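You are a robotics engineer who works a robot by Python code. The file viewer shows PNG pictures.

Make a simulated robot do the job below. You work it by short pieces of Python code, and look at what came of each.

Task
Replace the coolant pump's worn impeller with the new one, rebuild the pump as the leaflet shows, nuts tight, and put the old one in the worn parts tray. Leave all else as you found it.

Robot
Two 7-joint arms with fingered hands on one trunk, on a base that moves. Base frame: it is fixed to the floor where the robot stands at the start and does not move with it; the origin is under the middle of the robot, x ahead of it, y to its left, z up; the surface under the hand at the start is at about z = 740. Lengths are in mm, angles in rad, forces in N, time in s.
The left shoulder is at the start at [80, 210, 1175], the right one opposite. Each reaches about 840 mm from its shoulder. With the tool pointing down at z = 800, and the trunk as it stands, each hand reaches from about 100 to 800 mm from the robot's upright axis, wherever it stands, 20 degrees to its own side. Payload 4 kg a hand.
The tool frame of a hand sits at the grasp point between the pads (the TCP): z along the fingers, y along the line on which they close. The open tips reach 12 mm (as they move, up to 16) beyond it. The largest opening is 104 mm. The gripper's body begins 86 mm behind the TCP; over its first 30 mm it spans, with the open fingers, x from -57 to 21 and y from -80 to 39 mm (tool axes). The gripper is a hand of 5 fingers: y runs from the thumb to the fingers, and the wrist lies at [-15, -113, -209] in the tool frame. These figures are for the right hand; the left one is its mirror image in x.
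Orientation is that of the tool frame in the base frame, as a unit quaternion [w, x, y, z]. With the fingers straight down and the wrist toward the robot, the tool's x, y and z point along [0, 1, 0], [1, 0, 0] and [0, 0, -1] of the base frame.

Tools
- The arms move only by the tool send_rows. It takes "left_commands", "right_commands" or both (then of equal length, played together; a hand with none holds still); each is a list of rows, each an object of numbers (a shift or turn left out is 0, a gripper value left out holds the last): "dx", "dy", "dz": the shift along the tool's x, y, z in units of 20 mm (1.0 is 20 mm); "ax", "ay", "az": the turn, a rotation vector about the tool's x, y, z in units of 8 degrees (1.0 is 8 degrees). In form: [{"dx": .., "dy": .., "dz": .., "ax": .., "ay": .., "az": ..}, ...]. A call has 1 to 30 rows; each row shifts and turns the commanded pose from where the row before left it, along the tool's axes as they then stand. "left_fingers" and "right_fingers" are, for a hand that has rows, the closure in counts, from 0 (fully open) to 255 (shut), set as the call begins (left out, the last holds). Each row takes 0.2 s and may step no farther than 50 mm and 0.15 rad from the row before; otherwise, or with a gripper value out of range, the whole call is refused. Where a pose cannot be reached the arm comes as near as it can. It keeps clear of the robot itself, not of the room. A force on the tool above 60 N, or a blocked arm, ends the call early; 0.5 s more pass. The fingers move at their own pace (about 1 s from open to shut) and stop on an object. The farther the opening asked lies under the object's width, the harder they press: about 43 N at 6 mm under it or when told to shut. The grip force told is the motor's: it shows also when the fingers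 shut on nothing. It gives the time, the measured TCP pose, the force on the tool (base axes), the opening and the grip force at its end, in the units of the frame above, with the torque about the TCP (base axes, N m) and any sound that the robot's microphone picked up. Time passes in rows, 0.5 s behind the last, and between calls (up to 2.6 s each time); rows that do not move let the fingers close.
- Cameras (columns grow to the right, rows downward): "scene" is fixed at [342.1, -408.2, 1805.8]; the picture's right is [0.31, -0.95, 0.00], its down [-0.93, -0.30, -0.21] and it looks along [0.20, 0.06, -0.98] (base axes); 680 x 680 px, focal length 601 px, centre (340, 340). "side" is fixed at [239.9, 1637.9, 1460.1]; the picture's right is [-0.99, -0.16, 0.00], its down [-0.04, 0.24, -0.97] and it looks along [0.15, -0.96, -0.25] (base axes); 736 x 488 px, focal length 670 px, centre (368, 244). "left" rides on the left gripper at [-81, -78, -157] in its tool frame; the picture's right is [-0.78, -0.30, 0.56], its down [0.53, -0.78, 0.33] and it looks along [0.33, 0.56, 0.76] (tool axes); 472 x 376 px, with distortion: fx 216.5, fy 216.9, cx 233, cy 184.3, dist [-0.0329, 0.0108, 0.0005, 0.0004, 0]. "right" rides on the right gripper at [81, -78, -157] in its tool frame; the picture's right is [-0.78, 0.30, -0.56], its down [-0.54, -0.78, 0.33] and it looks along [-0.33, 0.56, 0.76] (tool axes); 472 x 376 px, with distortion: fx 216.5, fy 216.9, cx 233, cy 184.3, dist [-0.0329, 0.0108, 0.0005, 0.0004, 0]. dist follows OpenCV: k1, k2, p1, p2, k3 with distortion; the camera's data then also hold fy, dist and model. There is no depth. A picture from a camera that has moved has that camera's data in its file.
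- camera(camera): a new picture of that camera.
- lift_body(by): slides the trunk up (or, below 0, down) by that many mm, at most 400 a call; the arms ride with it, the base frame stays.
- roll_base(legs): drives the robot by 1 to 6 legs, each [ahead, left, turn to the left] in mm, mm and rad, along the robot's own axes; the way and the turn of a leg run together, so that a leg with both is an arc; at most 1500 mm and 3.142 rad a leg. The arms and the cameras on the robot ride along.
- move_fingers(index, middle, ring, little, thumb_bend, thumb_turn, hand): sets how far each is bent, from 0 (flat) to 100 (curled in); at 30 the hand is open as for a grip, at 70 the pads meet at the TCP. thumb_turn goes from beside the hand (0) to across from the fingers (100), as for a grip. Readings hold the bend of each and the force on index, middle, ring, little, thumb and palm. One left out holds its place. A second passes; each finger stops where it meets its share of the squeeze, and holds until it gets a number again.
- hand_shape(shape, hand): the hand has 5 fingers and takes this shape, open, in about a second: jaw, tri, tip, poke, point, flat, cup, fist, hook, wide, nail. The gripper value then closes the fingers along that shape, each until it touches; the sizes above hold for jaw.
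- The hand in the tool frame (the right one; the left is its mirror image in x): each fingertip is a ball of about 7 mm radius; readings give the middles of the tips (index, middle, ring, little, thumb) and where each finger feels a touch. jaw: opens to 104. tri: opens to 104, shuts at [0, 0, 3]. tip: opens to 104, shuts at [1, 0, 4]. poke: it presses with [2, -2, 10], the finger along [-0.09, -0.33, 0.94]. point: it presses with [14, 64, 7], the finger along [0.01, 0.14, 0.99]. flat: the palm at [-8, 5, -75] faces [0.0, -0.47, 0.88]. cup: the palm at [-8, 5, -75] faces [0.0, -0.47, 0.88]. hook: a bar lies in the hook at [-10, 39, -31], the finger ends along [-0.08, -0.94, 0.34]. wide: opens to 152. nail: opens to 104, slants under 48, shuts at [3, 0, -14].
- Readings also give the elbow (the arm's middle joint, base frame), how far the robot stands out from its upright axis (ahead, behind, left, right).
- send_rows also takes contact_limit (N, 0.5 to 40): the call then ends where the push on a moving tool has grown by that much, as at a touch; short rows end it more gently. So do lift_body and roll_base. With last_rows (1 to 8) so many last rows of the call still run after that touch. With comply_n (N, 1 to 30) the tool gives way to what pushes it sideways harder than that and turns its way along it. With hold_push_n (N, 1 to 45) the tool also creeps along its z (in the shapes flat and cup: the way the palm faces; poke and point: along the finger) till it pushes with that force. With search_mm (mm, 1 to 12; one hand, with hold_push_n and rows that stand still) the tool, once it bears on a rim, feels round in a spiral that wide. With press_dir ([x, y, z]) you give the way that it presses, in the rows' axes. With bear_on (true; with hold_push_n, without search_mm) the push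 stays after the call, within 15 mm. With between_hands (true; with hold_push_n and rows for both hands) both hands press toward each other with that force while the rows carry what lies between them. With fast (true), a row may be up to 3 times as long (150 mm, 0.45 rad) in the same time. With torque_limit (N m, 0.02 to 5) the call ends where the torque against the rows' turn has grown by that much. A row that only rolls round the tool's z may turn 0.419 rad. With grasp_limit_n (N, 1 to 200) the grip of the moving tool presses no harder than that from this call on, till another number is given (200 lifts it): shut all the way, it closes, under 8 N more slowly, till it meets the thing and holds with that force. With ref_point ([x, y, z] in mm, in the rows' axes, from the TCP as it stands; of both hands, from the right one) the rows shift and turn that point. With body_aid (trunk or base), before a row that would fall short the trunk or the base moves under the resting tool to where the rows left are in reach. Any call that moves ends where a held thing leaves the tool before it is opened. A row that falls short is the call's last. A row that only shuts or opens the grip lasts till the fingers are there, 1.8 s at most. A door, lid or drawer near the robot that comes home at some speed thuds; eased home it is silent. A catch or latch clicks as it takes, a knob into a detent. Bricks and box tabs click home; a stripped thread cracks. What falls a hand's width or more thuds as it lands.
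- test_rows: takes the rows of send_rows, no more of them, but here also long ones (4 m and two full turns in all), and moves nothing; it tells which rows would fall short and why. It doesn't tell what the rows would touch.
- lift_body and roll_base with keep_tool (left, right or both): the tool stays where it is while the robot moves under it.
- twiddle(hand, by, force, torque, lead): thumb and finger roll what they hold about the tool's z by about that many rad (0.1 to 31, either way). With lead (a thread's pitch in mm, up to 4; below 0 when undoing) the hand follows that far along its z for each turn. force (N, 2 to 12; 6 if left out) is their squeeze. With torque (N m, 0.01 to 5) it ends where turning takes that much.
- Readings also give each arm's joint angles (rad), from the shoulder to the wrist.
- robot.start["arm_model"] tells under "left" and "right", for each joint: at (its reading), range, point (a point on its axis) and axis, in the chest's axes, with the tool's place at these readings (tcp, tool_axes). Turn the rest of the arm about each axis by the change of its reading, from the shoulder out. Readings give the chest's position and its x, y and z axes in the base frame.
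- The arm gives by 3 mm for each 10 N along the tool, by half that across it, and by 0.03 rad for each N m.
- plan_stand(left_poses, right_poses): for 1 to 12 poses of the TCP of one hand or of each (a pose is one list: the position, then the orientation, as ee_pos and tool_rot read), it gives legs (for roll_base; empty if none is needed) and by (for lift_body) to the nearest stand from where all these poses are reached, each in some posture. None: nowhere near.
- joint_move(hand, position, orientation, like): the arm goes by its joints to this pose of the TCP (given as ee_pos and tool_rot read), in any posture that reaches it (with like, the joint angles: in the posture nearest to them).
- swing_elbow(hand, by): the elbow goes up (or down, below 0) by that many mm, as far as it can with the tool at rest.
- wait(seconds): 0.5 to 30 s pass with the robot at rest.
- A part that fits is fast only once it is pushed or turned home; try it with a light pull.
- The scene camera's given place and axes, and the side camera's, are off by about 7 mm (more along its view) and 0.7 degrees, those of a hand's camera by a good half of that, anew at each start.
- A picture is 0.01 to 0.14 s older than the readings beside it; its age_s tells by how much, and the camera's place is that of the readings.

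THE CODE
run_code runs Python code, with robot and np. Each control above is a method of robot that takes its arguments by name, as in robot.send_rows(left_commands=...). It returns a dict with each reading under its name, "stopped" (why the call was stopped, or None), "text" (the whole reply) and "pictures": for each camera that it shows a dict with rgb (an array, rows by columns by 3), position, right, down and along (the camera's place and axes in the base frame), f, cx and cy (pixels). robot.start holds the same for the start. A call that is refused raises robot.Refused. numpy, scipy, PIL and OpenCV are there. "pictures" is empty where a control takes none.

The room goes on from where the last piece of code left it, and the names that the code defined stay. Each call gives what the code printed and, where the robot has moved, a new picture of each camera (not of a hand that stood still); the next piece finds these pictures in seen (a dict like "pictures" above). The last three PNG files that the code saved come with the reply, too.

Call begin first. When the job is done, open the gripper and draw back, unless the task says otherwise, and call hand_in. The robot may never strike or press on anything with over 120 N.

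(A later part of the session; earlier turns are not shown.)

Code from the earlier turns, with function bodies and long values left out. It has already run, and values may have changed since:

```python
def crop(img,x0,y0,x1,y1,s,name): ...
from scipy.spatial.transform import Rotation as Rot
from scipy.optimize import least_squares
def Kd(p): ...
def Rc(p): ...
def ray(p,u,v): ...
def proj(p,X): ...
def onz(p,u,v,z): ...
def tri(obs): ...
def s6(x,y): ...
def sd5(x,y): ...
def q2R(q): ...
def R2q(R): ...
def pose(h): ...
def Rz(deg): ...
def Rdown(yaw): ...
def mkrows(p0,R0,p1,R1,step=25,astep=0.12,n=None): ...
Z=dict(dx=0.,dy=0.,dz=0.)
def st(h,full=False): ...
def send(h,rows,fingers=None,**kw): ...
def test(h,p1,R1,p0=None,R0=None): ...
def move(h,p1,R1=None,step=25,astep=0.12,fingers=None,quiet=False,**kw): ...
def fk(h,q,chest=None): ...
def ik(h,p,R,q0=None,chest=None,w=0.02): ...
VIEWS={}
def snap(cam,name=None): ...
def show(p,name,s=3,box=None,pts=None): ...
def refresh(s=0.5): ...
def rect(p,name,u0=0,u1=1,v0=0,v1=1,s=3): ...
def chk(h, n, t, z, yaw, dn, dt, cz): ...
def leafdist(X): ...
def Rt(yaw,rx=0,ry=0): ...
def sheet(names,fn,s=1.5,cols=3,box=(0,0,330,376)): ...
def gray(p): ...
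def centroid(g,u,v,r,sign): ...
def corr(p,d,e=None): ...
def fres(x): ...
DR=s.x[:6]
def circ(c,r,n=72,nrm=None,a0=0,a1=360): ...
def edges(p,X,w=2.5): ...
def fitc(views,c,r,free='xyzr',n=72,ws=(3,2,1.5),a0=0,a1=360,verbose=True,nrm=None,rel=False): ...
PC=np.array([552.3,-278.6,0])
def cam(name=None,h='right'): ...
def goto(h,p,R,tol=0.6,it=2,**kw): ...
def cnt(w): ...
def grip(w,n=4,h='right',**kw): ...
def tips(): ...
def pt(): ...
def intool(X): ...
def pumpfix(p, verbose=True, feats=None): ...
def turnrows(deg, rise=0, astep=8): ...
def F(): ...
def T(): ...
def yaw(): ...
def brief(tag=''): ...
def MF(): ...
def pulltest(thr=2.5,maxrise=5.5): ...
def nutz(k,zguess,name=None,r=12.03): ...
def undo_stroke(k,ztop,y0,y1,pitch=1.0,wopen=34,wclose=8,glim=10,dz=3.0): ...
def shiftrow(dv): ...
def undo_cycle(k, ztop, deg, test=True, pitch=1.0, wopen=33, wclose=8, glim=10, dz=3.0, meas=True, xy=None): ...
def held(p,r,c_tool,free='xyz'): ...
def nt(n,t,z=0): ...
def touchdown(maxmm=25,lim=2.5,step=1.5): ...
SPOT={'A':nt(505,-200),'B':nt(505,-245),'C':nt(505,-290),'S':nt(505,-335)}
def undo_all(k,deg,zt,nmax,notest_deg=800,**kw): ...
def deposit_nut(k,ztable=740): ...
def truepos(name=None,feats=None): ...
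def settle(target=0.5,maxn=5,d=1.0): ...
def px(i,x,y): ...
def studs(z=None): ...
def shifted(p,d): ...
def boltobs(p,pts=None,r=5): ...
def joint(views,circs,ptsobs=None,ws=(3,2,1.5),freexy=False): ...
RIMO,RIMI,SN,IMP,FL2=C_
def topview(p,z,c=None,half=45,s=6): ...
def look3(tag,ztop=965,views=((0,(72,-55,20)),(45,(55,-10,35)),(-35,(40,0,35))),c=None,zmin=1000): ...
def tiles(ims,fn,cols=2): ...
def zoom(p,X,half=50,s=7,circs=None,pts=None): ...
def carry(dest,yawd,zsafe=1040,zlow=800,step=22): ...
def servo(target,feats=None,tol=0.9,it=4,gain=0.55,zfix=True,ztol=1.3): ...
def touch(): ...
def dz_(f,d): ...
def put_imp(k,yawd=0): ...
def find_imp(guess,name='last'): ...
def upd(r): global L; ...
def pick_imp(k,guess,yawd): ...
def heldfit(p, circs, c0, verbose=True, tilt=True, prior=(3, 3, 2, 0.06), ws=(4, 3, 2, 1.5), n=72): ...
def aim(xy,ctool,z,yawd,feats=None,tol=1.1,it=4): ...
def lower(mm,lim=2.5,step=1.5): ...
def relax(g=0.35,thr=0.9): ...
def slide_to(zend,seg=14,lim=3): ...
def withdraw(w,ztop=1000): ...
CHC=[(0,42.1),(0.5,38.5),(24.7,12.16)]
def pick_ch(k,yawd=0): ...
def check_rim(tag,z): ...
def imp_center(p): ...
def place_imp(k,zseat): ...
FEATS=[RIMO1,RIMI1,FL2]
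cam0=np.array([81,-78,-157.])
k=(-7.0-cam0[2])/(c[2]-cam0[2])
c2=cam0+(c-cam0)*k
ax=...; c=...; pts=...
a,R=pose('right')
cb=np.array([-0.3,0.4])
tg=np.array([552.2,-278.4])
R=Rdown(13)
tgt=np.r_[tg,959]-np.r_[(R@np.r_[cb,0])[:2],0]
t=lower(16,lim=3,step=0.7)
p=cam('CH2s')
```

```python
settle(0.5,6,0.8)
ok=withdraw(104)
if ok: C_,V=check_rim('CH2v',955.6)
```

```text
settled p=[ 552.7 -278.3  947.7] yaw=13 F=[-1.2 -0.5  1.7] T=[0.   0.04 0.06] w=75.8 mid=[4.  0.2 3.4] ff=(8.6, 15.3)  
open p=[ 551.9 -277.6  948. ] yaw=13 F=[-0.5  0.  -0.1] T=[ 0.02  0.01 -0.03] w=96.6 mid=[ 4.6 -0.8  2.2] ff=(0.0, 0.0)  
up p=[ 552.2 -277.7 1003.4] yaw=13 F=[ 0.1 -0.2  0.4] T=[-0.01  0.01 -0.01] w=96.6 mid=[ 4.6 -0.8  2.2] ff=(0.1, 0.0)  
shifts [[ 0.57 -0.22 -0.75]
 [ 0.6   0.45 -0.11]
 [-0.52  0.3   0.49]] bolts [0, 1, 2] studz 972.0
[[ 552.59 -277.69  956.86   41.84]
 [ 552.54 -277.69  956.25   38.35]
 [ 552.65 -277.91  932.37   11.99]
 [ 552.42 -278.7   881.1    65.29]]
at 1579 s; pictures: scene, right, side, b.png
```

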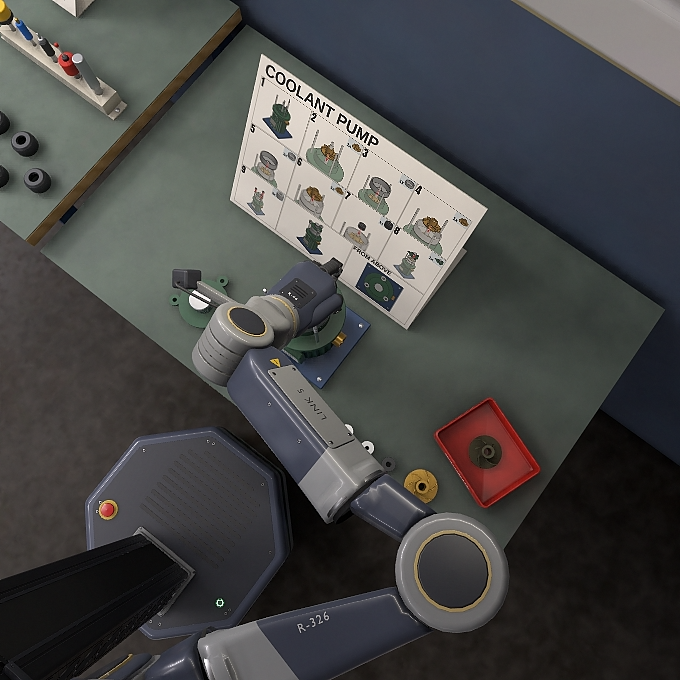

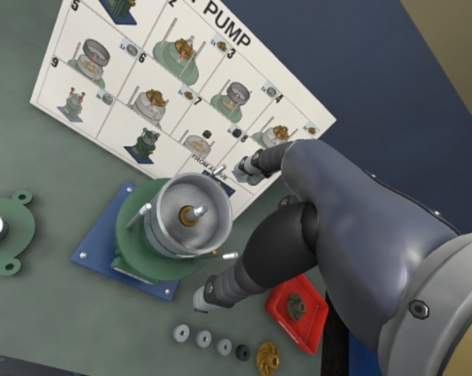

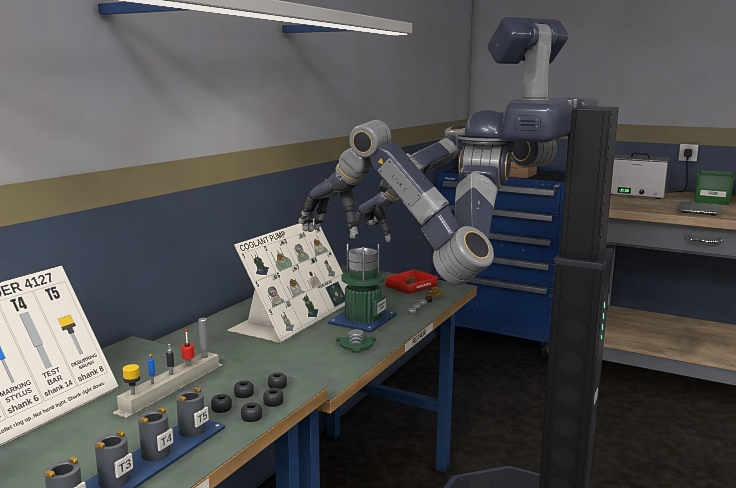

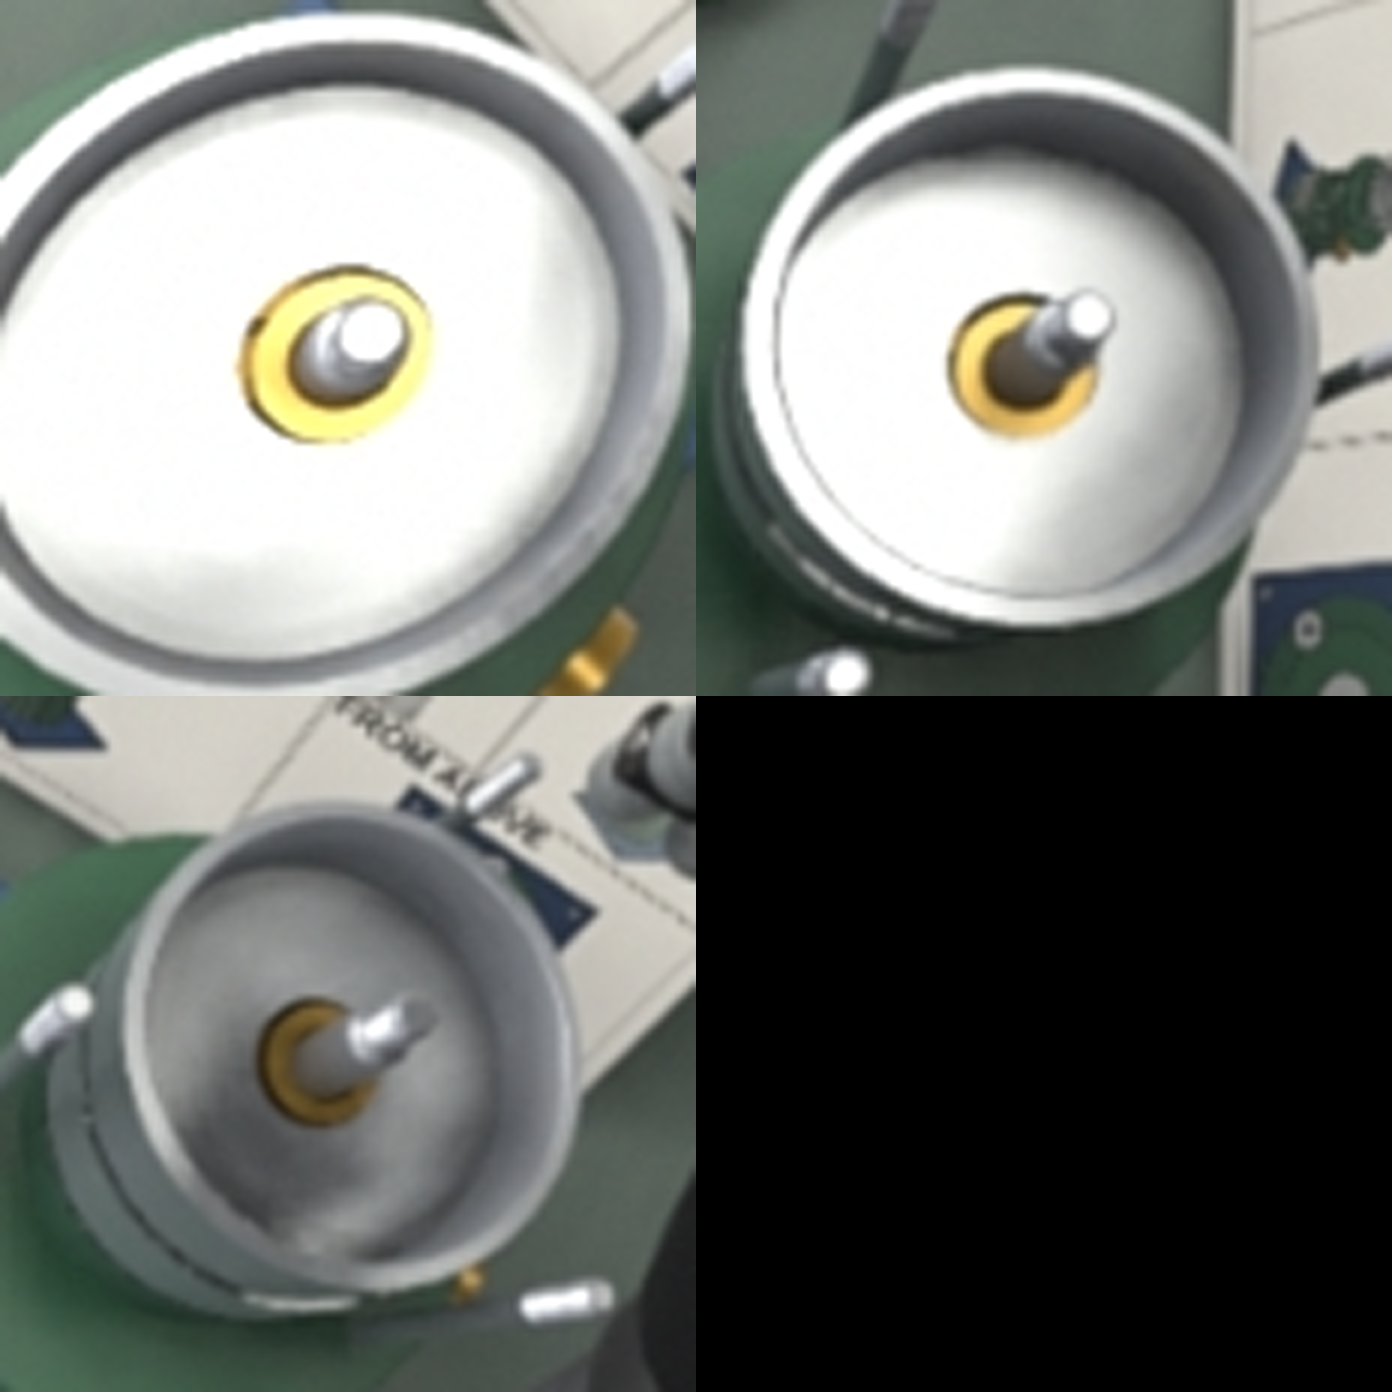

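```python
for k,v in VIEWS.items():
    a,R=v['pose']; print(k,np.round(a,0),round(np.degrees(np.arctan2(R[1,1],R[0,1]))),end=' | ')
```

```text
L1 [674. -92. 919.] -20 | L2 [ 705. -130. 1010.] -34 | R1 [ 559. -274. 1049.] 0 | C0 [ 561. -325. 1031.] 0 | C1 [ 532. -316. 1028.] -35 | C2 [ 553. -282. 1054.] -35 | C3 [ 589. -318. 1032.] 35 | C4 [ 606. -292. 1027.] 70 | C5 [ 575. -280. 1049.] 70 | C6 [ 584. -329. 1051.] 30 | C7 [ 573. -353. 1022.] 10 | C8 [ 581. -284. 1061.] 8 | C9 [ 590. -366. 1094.] 0 | T1 [ 551. -279. 1021.] 5 | T2 [ 553. -279. 1002.] 5 | A0 [ 544. -226. 1005.] 10 | A1 [ 542. -226.  976.] 10 | A2 [ 542. -226.  975.] 29 | A3 [ 539. -213.  993.] 121 | A4 [ 543. -226. 1014.] 10 | UA0 [ 543. -225.  977.] -30 | A5 [ 542. -224.  985.] 55 | last [ 552. -278.  961.] 13 | A6 [ 542. -225. 1022.] 55 | A7 [ 410. -358.  771.] 0 | A8 [ 408. -357.  752.] 0 | A9 [ 407. -355.  786.] 0 | B0 [ 602. -295.  975.] 65 | B1 [ 602. -296.  977.] 94 | Bdep [ 396. -398.  785.] 0 | C_0 [ 510. -314.  976.] -6 | C_1 [ 512. -313.  978.] -5 | Cdep [ 381. -442.  785.] 0 | K0 [ 552. -278. 1014.] 10 | K1 [ 551. -279.  984.] 10 | K2 [ 551. -277.  995.] 10 | K3 [ 551. -278. 1000.] 10 | K4 [ 551. -279. 1006.] 10 | K5 [ 550. -278. 1015.] 10 | K6 [ 553. -279. 1060.] 10 | K7 [539. -78. 817.] 10 | K8 [537. -79. 772.] 10 | K9 [539. -79. 772.] 10 | K10 [539. -77. 820.] 10 | O0 [ 596. -349. 1014.] 0 | O1 [ 589. -315. 1004.] 45 | O2 [ 530. -312. 1006.] -35 | S0 [ 553. -279.  972.] -20 | S1 [ 552. -277.  973.] 26 | S2 [ 554. -277.  972.] 70 | Sdep [ 363. -486.  782.] 0 | I3_0 [ 607. -352.  997.] 0 | I3_1 [ 598. -310. 1000.] 45 | I3_2 [ 531. -313. 1000.] -35 | I3g [ 552. -279.  957.] 10 | I3l [ 555. -278.  986.] 10 | I3c [ 346. -551.  780.] 0 | I3d [ 347. -551.  766.] 0 | I3e [ 348. -550.  802.] 0 | CH2_0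 [ 608. -351.  993.] 0 | CH2_1 [ 600. -311. 1003.] 45 | CH2_2 [ 538. -287. 1001.] -20 | CH2g [ 552. -279.  949.] 13 | CH2l [ 552. -278.  966.] 13 | CH2c [ 533. -511.  781.] 0 | CH2d [ 532. -511.  762.] 0 | CH2e [ 532. -510.  807.] 0 | I2_0 [ 610. -350.  994.] 0 | I2_1 [ 599. -312. 1000.] 45 | I2_2 [ 532. -287. 1000.] -20 | I2p [ 551. -279.  932.] 13 | I2g [ 552. -279.  932.] 13 | I2l [ 554. -278.  990.] 13 | I2c [ 307. -614.  780.] 0 | I2e [ 308. -613.  803.] 0 | CH1g [ 553. -279.  924.] 13 | CH1l [ 553. -280.  941.] 13 | CH1c [ 485. -422.  781.] 0 | CH1d [ 484. -424.  764.] 0 | CH1e [ 486. -420.  810.] 0 | I1_0 [ 608. -350.  994.] 0 | I1_1 [ 598. -310. 1002.] 45 | I1_2 [ 534. -288.  999.] -20 | I1p [ 552. -279.  906.] 13 | I1g [ 552. -279.  904.] 13 | I1l [ 553. -278.  928.] 13 | I1m [ 551. -277. 1012.] 13 | I1t [ 437. -641.  830.] 0 | I1e [ 436. -640.  870.] 0 | N0 [ 632. -710.  814.] -40 | N1 [ 632. -710.  814.] -40 | N2 [ 626. -752.  861.] -40 | Np0 [ 659. -758.  791.] -40 | Np1 [ 662. -760.  767.] -40 | Np2 [ 660. -760.  818.] -40 | N3 [ 552. -278. 1039.] 13 | N4 [ 551. -280.  958.] 13 | N5 [ 551. -280.  905.] 13 | N6_0 [ 607. -350.  997.] 0 | N6_1 [ 597. -310. 1000.] 45 | N6_2 [ 533. -286. 1001.] -20 | CH1p0 [ 486. -425.  799.] 0 | CH1p1 [ 486. -424.  762.] 0 | CH1p2 [ 486. -424.  814.] 0 | CH1q [ 553. -275. 1027.] 13 | CH1s [ 552. -279.  924.] 13 | CH1v0 [ 609. -350.  998.] 0 | CH1v1 [ 598. -311. 1001.] 45 | CH1v2 [ 534. -286. 1000.] -20 | I2p0 [ 311. -612.  792.] 0 | I2p1 [ 310. -614.  766.] 0 | I2p2 [ 309. -614.  820.] 0 | I2q [ 554. -279. 1028.] 13 | I2s [ 554. -278.  980.] 13 | i2s [ 552. -279.  931.] 13 | i2v0 [ 608. -352.  997.] 1 | i2v1 [ 598. -311. 1002.] 45 | i2v2 [ 533. -287.  998.] -20 | CH2p0 [ 536. -515.  798.] 0 | CH2p1 [ 534. -512.  762.] 0 | CH2p2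 [ 535. -512.  814.] 0 | CH2q [ 554. -279. 1031.] 13 | CH2r [ 554. -279.  961.] 13 | CH2s [ 552. -278.  948.] 13 | CH2v0 [ 608. -351.  999.] 0 | CH2v1 [ 598. -310. 1000.] 45 | CH2v2 [ 532. -289.  999.] -20 |
at 1579 s; pictures: none, as the robot has not moved
```

```python
z=955.6
res={}
for tag,names in (('before',['CH2_0','CH2_1','CH2_2']),('now',['CH2v0','CH2v1','CH2v2'])):
    print(tag)
    res[tag]=joint([VIEWS[n] for n in names],[np.r_[PC[:2],z+0.2,42.0],np.r_[PC[:2],z-0.2,38.4],np.r_[PC[:2],z-24.7,12.16],FL2],freexy=True)
tiles([zoom(res[t][1][i],PC+[0,0,935],65,6) for i in (1,2) for t in ('before','now')],'b.png',2)
```

```text
before
shifts [[ 0.54 -0.94  2.59]
 [-4.59  0.49  0.16]
 [ 0.81 -3.83 -4.28]] bolts [0, 0, 2] studz 972.0
[[ 552.09 -278.63  957.88   41.52]
 [ 553.14 -279.49  959.35   39.75]
 [ 550.66 -276.92  937.77   12.13]
 [ 552.01 -278.02  885.2    65.07]]
now
shifts [[ -0.04  -3.59   0.58]
 [  1.68   0.29  -4.7 ]
 [  0.49 -14.16   0.2 ]] bolts [0, 0, 1] studz 972.0
[[ 549.39 -280.97  968.62   37.69]
 [ 550.79 -280.99  965.73   37.5 ]
 [ 549.32 -279.05  944.9    11.52]
 [ 550.91 -279.4   890.57   63.26]]
at 1579 s; pictures: b.png
```

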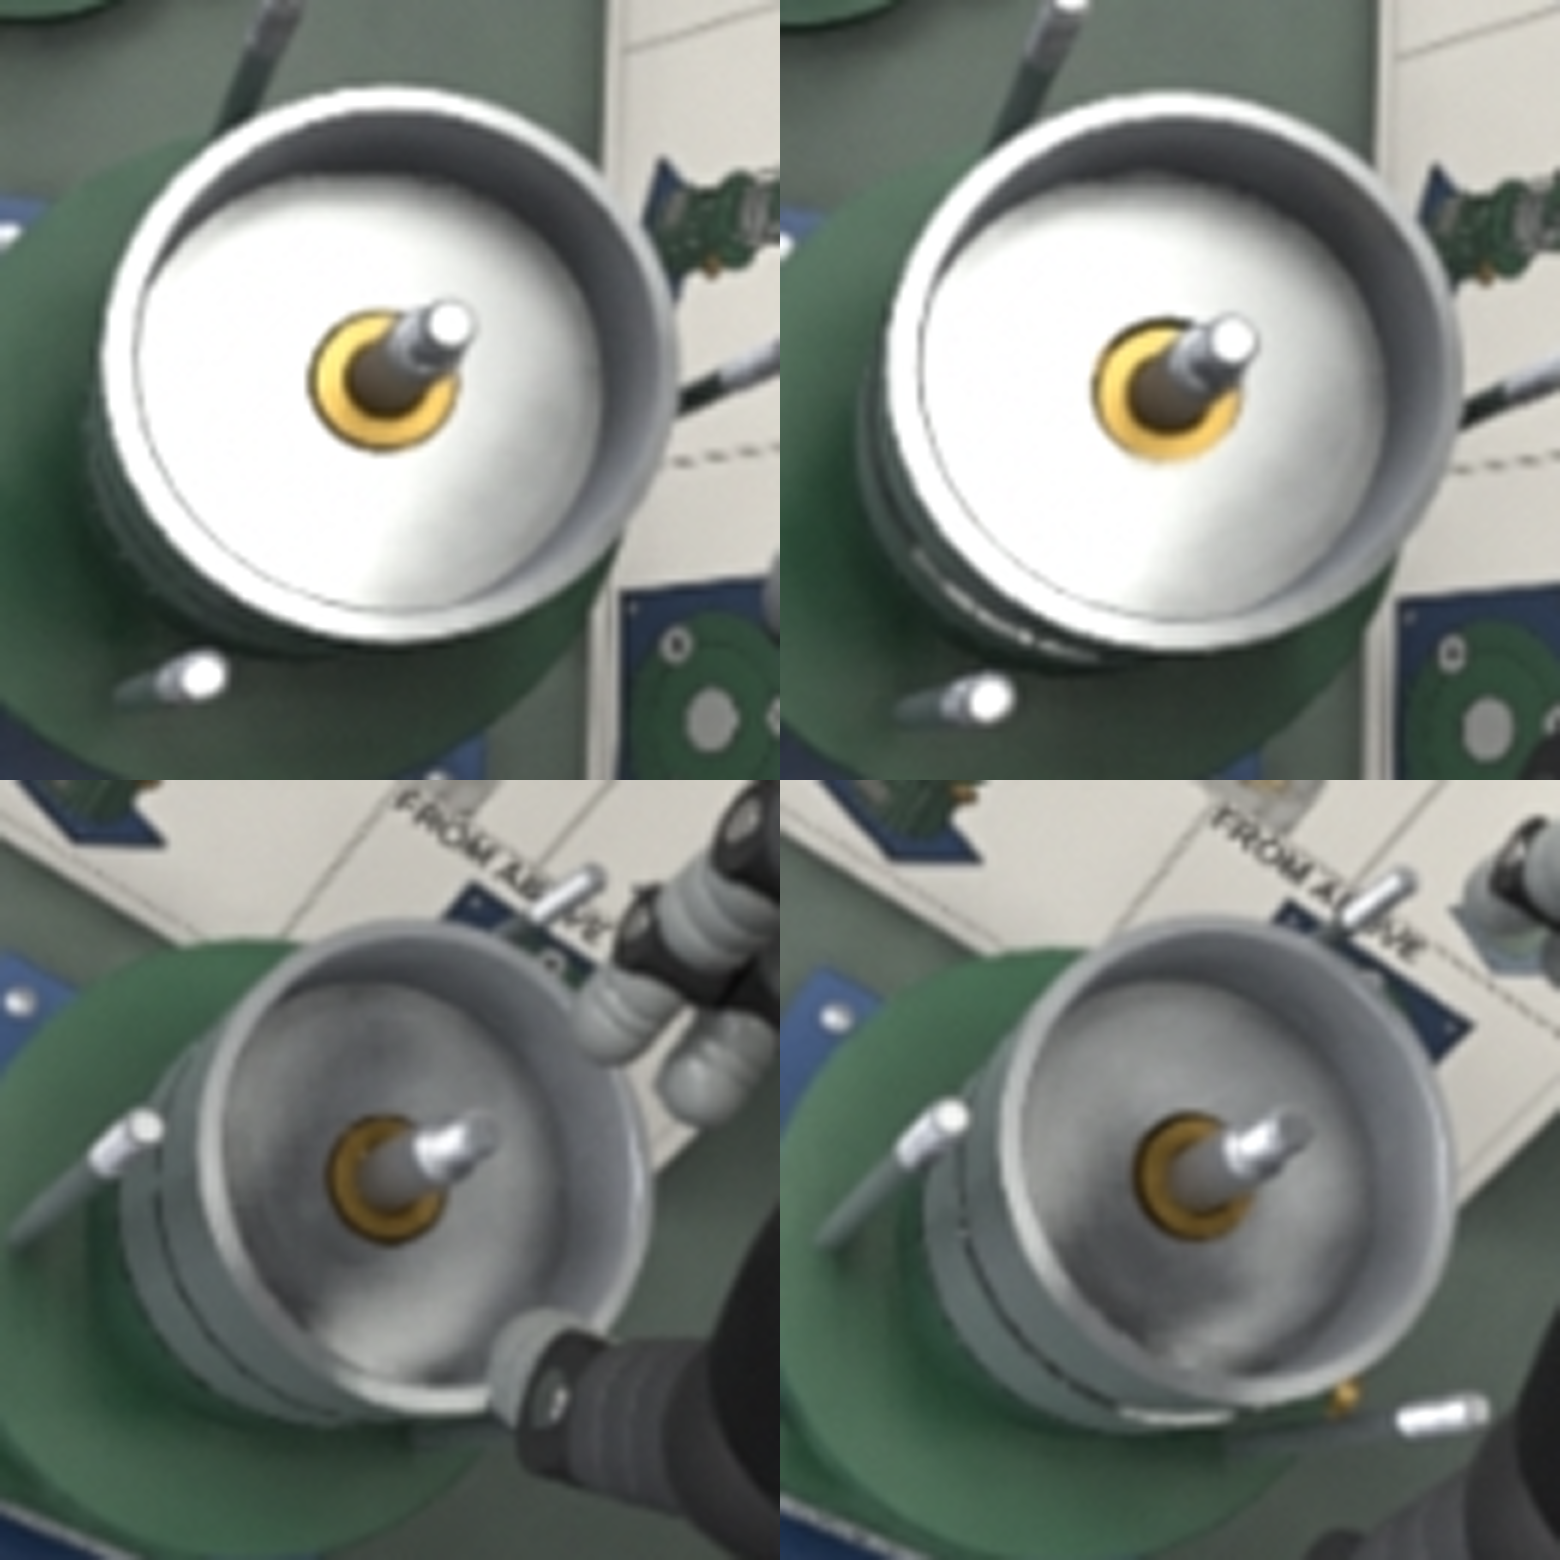

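```python
for tag,names in (('before',['CH2_0','CH2_1','CH2_2']),('now',['CH2v0','CH2v1','CH2v2'])):
    print(tag)
    res[tag]=joint([corr(VIEWS[n],DR) for n in names],[np.r_[PC[:2],z+0.2,42.0],np.r_[PC[:2],z-0.2,38.4],np.r_[PC[:2],z-24.7,12.16],FL2],freexy=True)
def tiltfit(V,c,r):
    x=np.r_[c[:3],0,0]
    def pts(y): return y[:3]+circ([0,0,0],r,72)@Rot.from_rotvec([y[3],y[4],0]).as_matrix().T
    for w in (2,1.5):
        ed=[edges(p,pts(x),w) for p in V]
        f=lambda y: np.concatenate([(((proj(p,pts(y))-e[0])*e[1]).sum(1)*np.sqrt(np.minimum(e[3],40)/40))[e[2]] for p,e in zip(V,ed)])
        x=least_squares(f,x,loss='cauchy',f_scale=0.35,x_scale=[1,1,1,.02,.02]).x
    return x[:3],np.degrees(x[3:])
for t in res: print(t,tiltfit(res[t][1],res[t][0][0],42.0),tiltfit(res[t][1],res[t][0][1],38.4))
```

```text
before
shifts [[ 0.16  0.1   0.21]
 [ 0.38  0.4  -0.11]
 [-0.88  0.55  0.05]] bolts [0, 1, 3] studz 972.0
[[ 552.14 -278.57  956.9    41.87]
 [ 552.04 -278.53  956.59   38.38]
 [ 552.27 -278.54  932.41   12.09]
 [ 552.54 -278.38  882.03   65.28]]
now
shifts [[ 0.57 -0.22 -0.75]
 [ 0.6   0.45 -0.11]
 [-0.52  0.3   0.49]] bolts [0, 1, 2] studz 972.0
[[ 552.59 -277.69  956.86   41.84]
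 [ 552.54 -277.69  956.25   38.35]
 [ 552.65 -277.91  932.37   11.99]
 [ 552.42 -278.7   881.1    65.29]]
before (array([ 552.27, -278.63,  956.56]), array([0.38, 0.4 ])) (array([ 552.02, -278.66,  956.38]), array([ 1.14, -0.26]))
now (array([ 552.76, -277.75,  956.44]), array([0.38, 0.57])) (array([ 552.52, -277.84,  956.06]), array([ 1.03, -0.26]))
at 1579 s; pictures: none, as the robot has not moved
```

```python
FEATS=[np.r_[552.5,-277.75,RIMO[2],RIMO[3]],np.r_[552.55,-277.75,RIMI[2],RIMI[3]],FEATS[2]]
move('right',np.r_[pose('right')[0][:2],1030],quiet=True)
grip(34,6,grasp_limit_n=10)
move('right',np.r_[SPOT['I3'][:2],1030],Rdown(0),quiet=True)
move('right',np.r_[SPOT['I3'][:2],880],Rdown(0),quiet=True,step=20); refresh(); brief()
p=cam('I3a'); tiles([zoom(p,SPOT['I3'],80,5,circs=[np.r_[SPOT['I3'],11.08]])],'b.png',1)
```

```text
p=[ 348.4 -551.5  880.7] yaw=-0 F=[ 0.6 -0.5 -0.9] T=[ 0.01  0.   -0.03] w=33.8 mid=[ 4.2 -1.2  4. ] ff=(0.0, 0.1)
at 1591 s; pictures: scene, right, side, b.png
```

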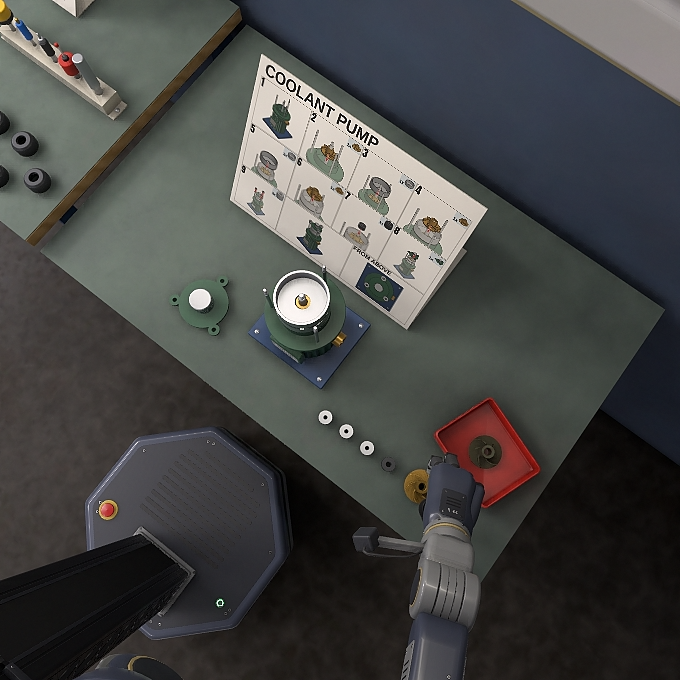

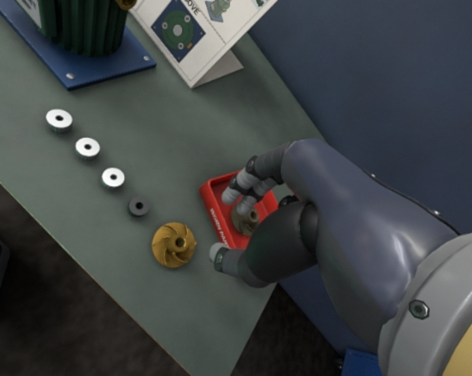

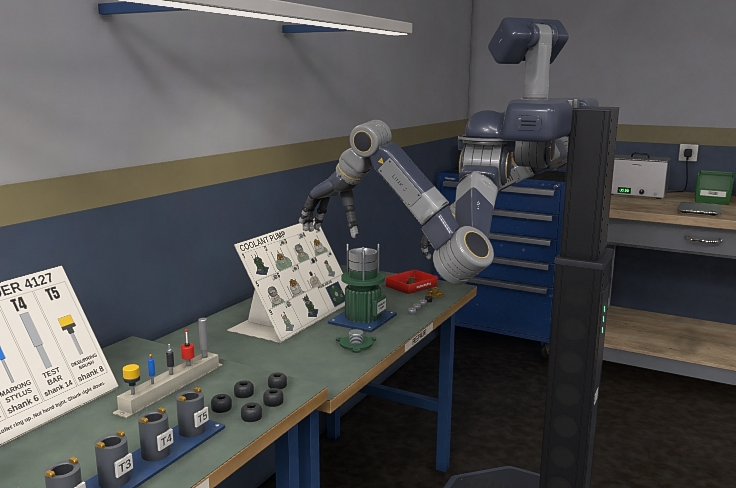

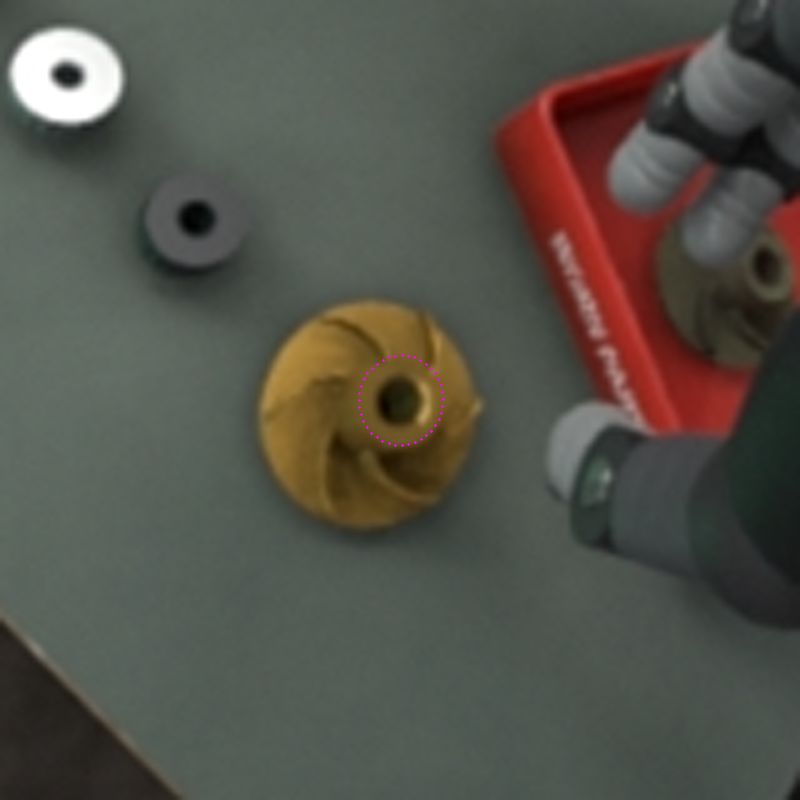

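```python
ok=pick_imp('I3',SPOT['I3'],0); print(ok)
```

```text
fit [ 347.79 -551.81  744.     29.04] med 0.24 n 61
fit [ 347.9  -552.24  765.     11.08] med 0.13 n 55
at hub p=[ 348.2 -552.4  764.3] yaw=-0 F=[-0.8  0.5  0.5] T=[ 0.   -0.03  0.05] w=33.8 mid=[ 4.2 -1.2  4. ] ff=(0.0, 0.0)  
fit [ 346.6  -551.36  744.     29.04] med 0.23 n 55
fit [ 346.7  -551.6   765.     11.08] med 0.13 n 54
hub in tool [ 0.8 -1.5 -0.7]
corr p=[ 347.4 -552.4  765.2] yaw=-0 F=[-0.3 -0.3 -0.3] T=[0.03 0.01 0.02] w=33.8 mid=[ 4.2 -1.2  4. ] ff=(0.0, 0.1)  
grip p=[ 347.5 -552.4  764.9] yaw=-0 F=[ 0.6 -0.5  0.6] T=[ 0.02  0.04 -0.02] w=13.6 mid=[ 3.8 -1.7  3.4] ff=(5.1, 8.0)  
['right_touch: [[4.9, 10.4, 3.7], [-5.8, 7.7, 4.5], -, -, [-0.3, -9.7, 3.4]]']
up p=[ 346.  -551.   817.1] yaw=-0 F=[-0.2 -0.9 -0.8] T=[-0.04 -0.02  0.  ] w=13.5 mid=[ 3.6 -1.   3.9] ff=(4.9, 8.3)  
True
at 1604 s; pictures: scene, right, side, a.png
```

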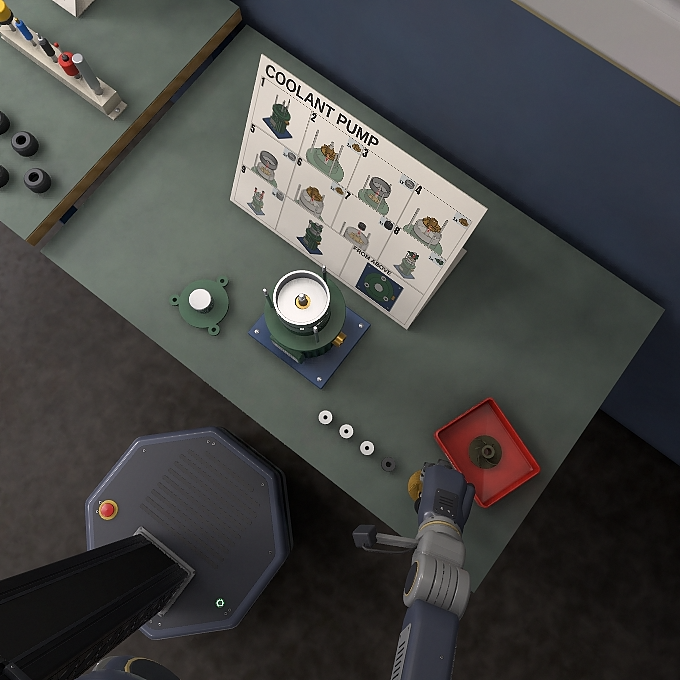

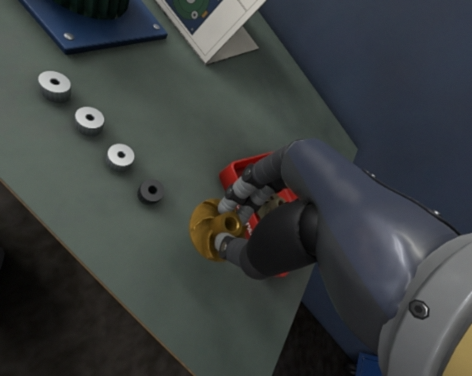

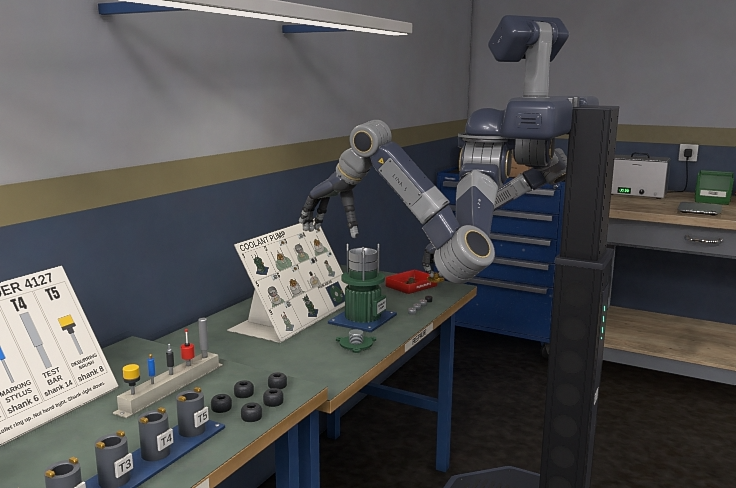

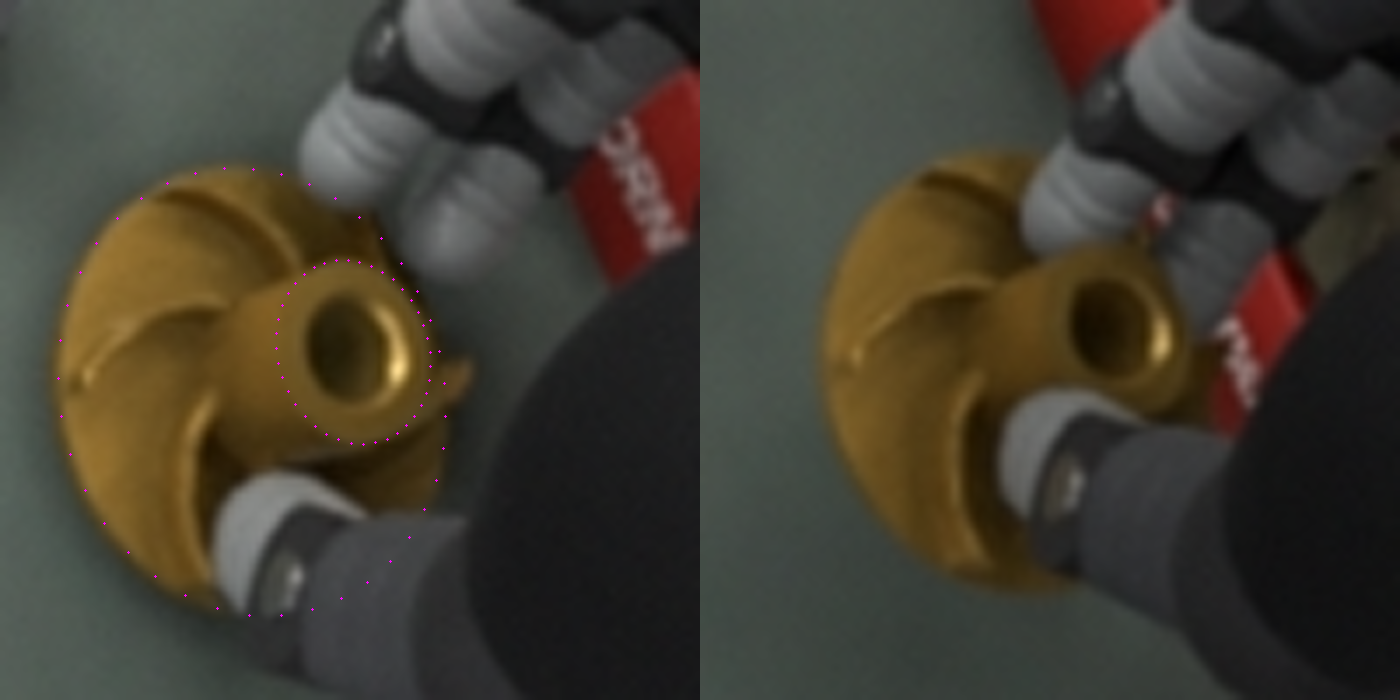

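```python
move('right',np.r_[pose('right')[0][:2],1030],quiet=True,step=20)
move('right',PC+[0,0,1030],Rdown(13),quiet=True,step=18); refresh(); brief()
cb=imp_center(cam('I3q'))
cbb=0.5*cb+0.5*np.array([0.2,-0.2]); print(cbb)
p=aim(PC,cbb,1001,13)
t=lower(16); 
if not t: 
    tp,p=truepos('last'); print(tp); relax(); t=lower(14)
p=cam('I3s'); tiles([zoom(p,pose('right')[0]-[0,0,10],58,6)],'a.png',1)
```

```text
p=[ 553.7 -279.4 1030.6] yaw=13 F=[-0.3  0.2 -1.2] T=[-0.01 -0.03 -0.01] w=14.5 mid=[ 4.4 -2.1  2.6] ff=(5.3, 8.0)  
held: c [ 2.47 -1.91 -5.24] tilt deg [ 1.78 -1.1 ] med 0.19
hub top [-0.09  0.57 -0.3 ] bottom [-0.38  0.1  14.69]
[-0.09 -0.05]
  aim err cam [0.84 0.44 0.94] reading [ 0.83 -0.4   0.4 ]
lower free p=[ 552.  -279.8  984.5] yaw=13 F=[-0.2  0.3 -1. ] T=[ 0.01  0.01 -0.01] w=14.6 mid=[ 4.6 -1.7  2.6] ff=(5.8, 8.4)  
[ 551.35 -280.99  983.64]
lower TOUCH p=[ 551.1 -278.7  977.7] yaw=13 F=[ 1.   0.1 -1.5] T=[ 0.01 -0.01  0.  ] w=14.6 mid=[ 4.6 -1.7  2.6] ff=(6.1, 7.7)
at 1620 s; pictures: scene, right, side, a.png
```

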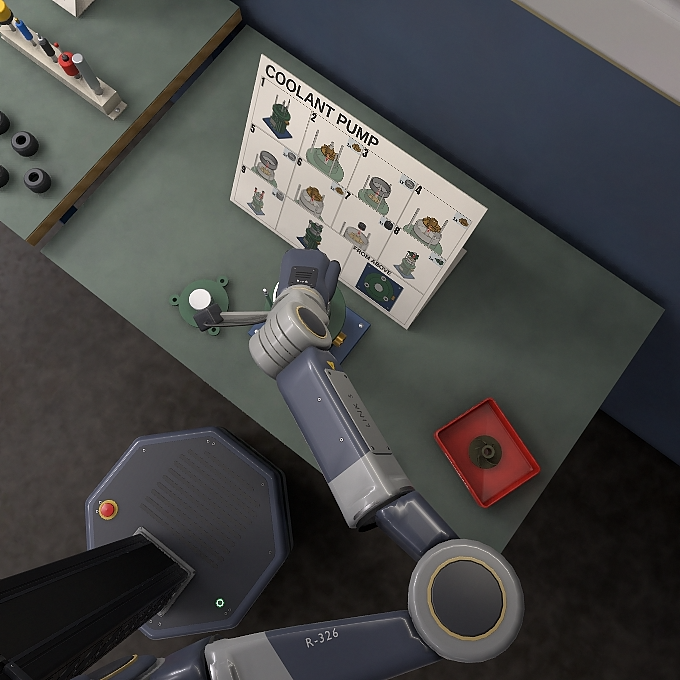

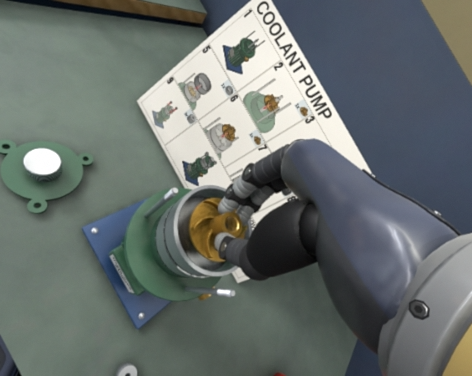

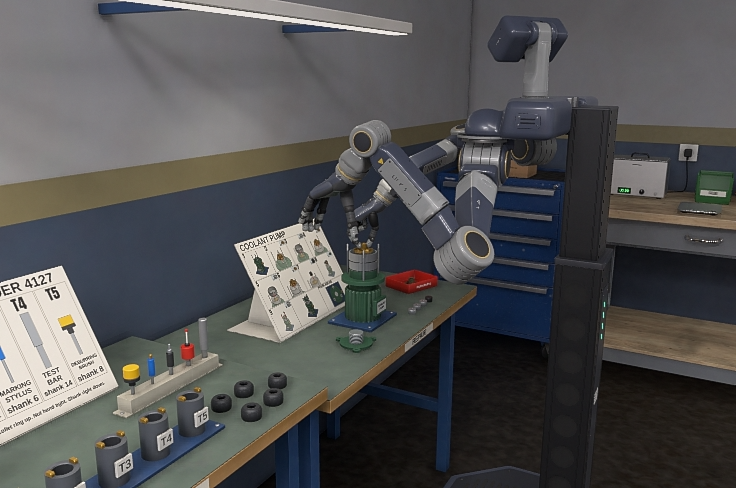

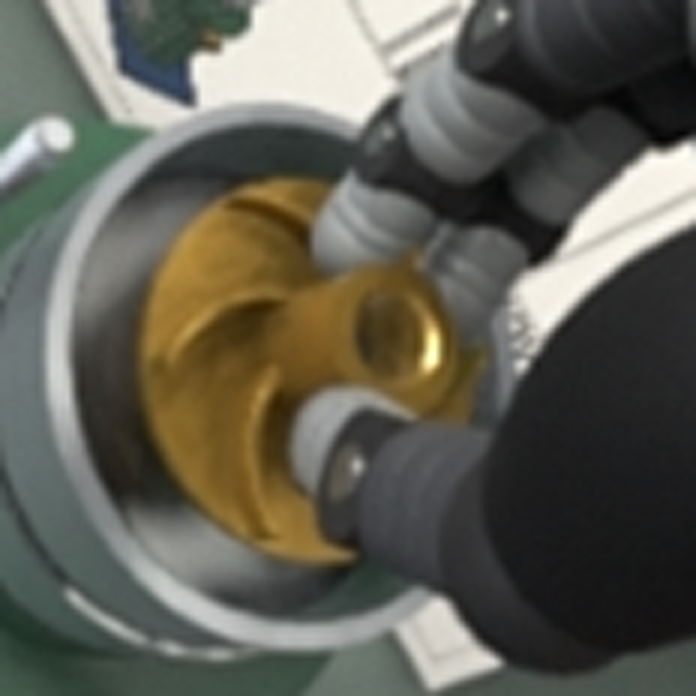

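```python
send('right',[shiftrow([1.0,0.3,0])]+[Z]*3); brief('shift')
ok=slide_to(957.6); print(ok)
if ok: settle(1.5,4,0.8)
touch()
p=cam('I3t'); tiles([zoom(p,pose('right')[0]-[0,0,10],58,6)],'a.png',1)
```

```text
shift p=[ 551.5 -278.6  977.7] yaw=13 F=[ 0.5 -0.2 -1.6] T=[ 0.   -0.01  0.04] w=14.6 mid=[ 4.6 -1.7  2.6] ff=(5.8, 8.3)  
lower free p=[ 553.1 -277.2  964.5] yaw=13 F=[-2.6 -0.6 -1.3] T=[ 0.    0.   -0.02] w=15.0 mid=[ 4.  -1.8  3. ] ff=(5.4, 8.9)  
lower TOUCH p=[ 552.9 -278.4  955.8] yaw=13 F=[-0.2  0.2 -1.1] T=[0.01 0.   0.01] w=15.3 mid=[ 4.4 -2.   2.6] ff=(6.3, 8.5)  
True
settled p=[ 552.3 -278.8  956. ] yaw=13 F=[1.7 1.6 3.2] T=[-0.04 -0.02  0.02] w=15.8 mid=[ 4.8 -2.3  2.9] ff=(7.1, 8.8)  
['right_touch: [[4.7, 8.8, 4.5], [-6.2, 9.0, 5.2], -, -, [-0.6, -10.5, 2.4]]']
at 1630 s; pictures: scene, right, side, a.png
```

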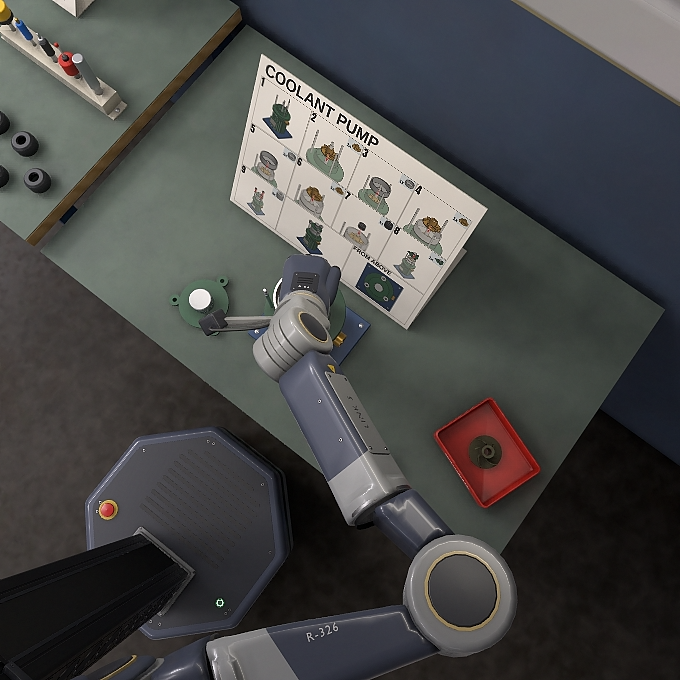

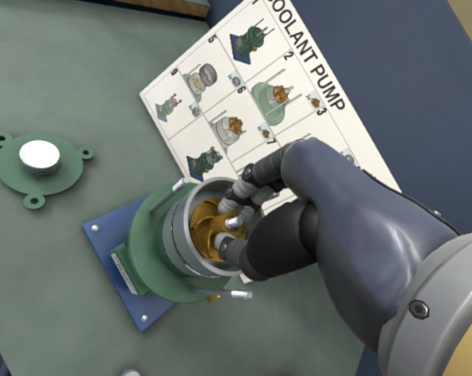

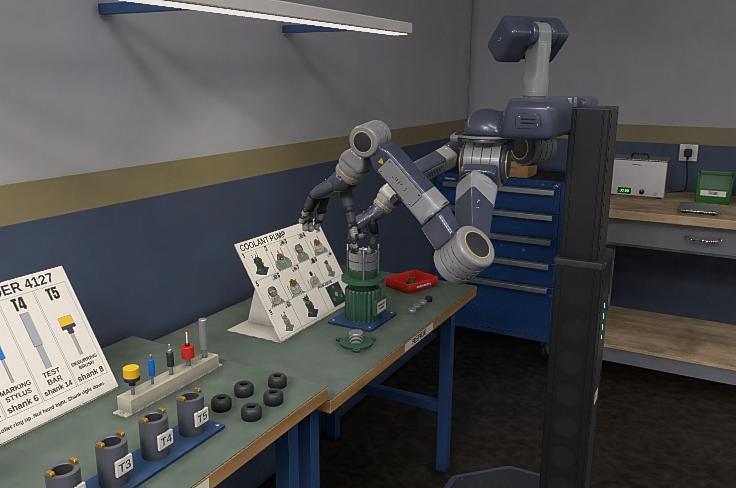

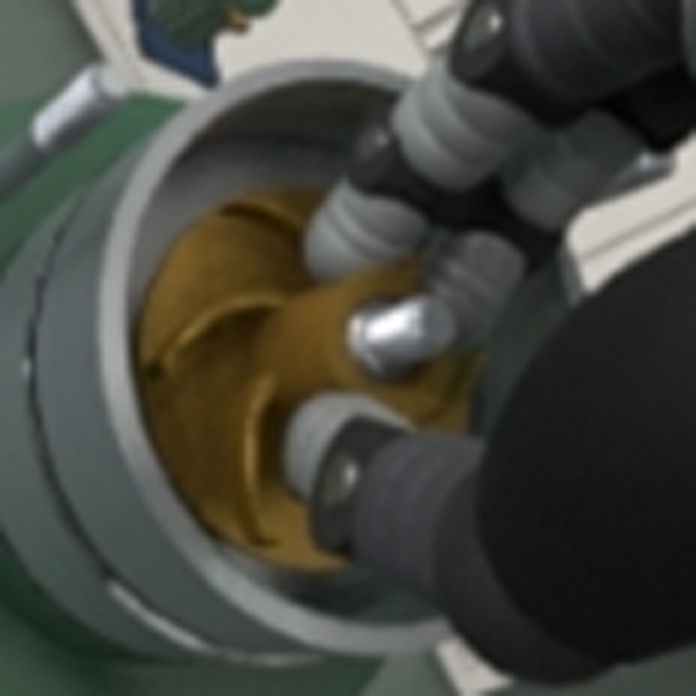

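```python
ok=withdraw(28)
if ok:
    V=look3('I3v',zmin=998)
    cs=[np.r_[PC[:2],957.6,11.08],np.r_[PC[:2],936.6,29.04],np.r_[PC[:2],956.2,42.0],FL2]
    Cb,Vb=joint([corr(VIEWS[n],DR) for n in ('I3_0','I3_1','I3_2')],cs,freexy=True)
    Cn,Vn=joint(V,cs,freexy=True)
    tiles([zoom(W[i],PC+[0,0,945],58,6) for i in (1,2) for W in (Vb,Vn)],'b.png',2)
```

```text
open p=[ 551.8 -278.4  955.7] yaw=13 F=[-2.2  0.6  1.8] T=[-0.01 -0.09  0.02] w=28.1 mid=[ 4.5 -1.2  3.5] ff=(0.1, 0.0)  
up p=[ 551.7 -278.8 1001.5] yaw=13 F=[ 0.2 -0.2 -0.4] T=[0.03 0.03 0.  ] w=28.2 mid=[ 4.5 -0.9  3.6] ff=(0.1, 0.1)  
shifts [[ 0.13  1.23  0.77]
 [ 1.12  0.11 -0.05]
 [-0.84  0.22 -0.61]] bolts [0, 1, 2] studz 972.0
[[ 552.48 -278.39  959.4    10.99]
 [ 552.56 -278.35  938.22   28.77]
 [ 552.22 -278.45  957.41   41.78]
 [ 552.55 -278.31  881.99   65.21]]
shifts [[ 0.27  0.73 -0.01]
 [ 1.2   0.14 -0.12]
 [-0.76 -0.4   0.01]] bolts [0, 1, 1] studz 972.0
[[ 552.09 -278.56  959.94   10.96]
 [ 552.19 -278.6   937.58   28.91]
 [ 552.84 -277.31  958.09   41.73]
 [ 552.38 -278.29  881.6    65.16]]
at 1645 s; pictures: scene, right, side, b.png
```

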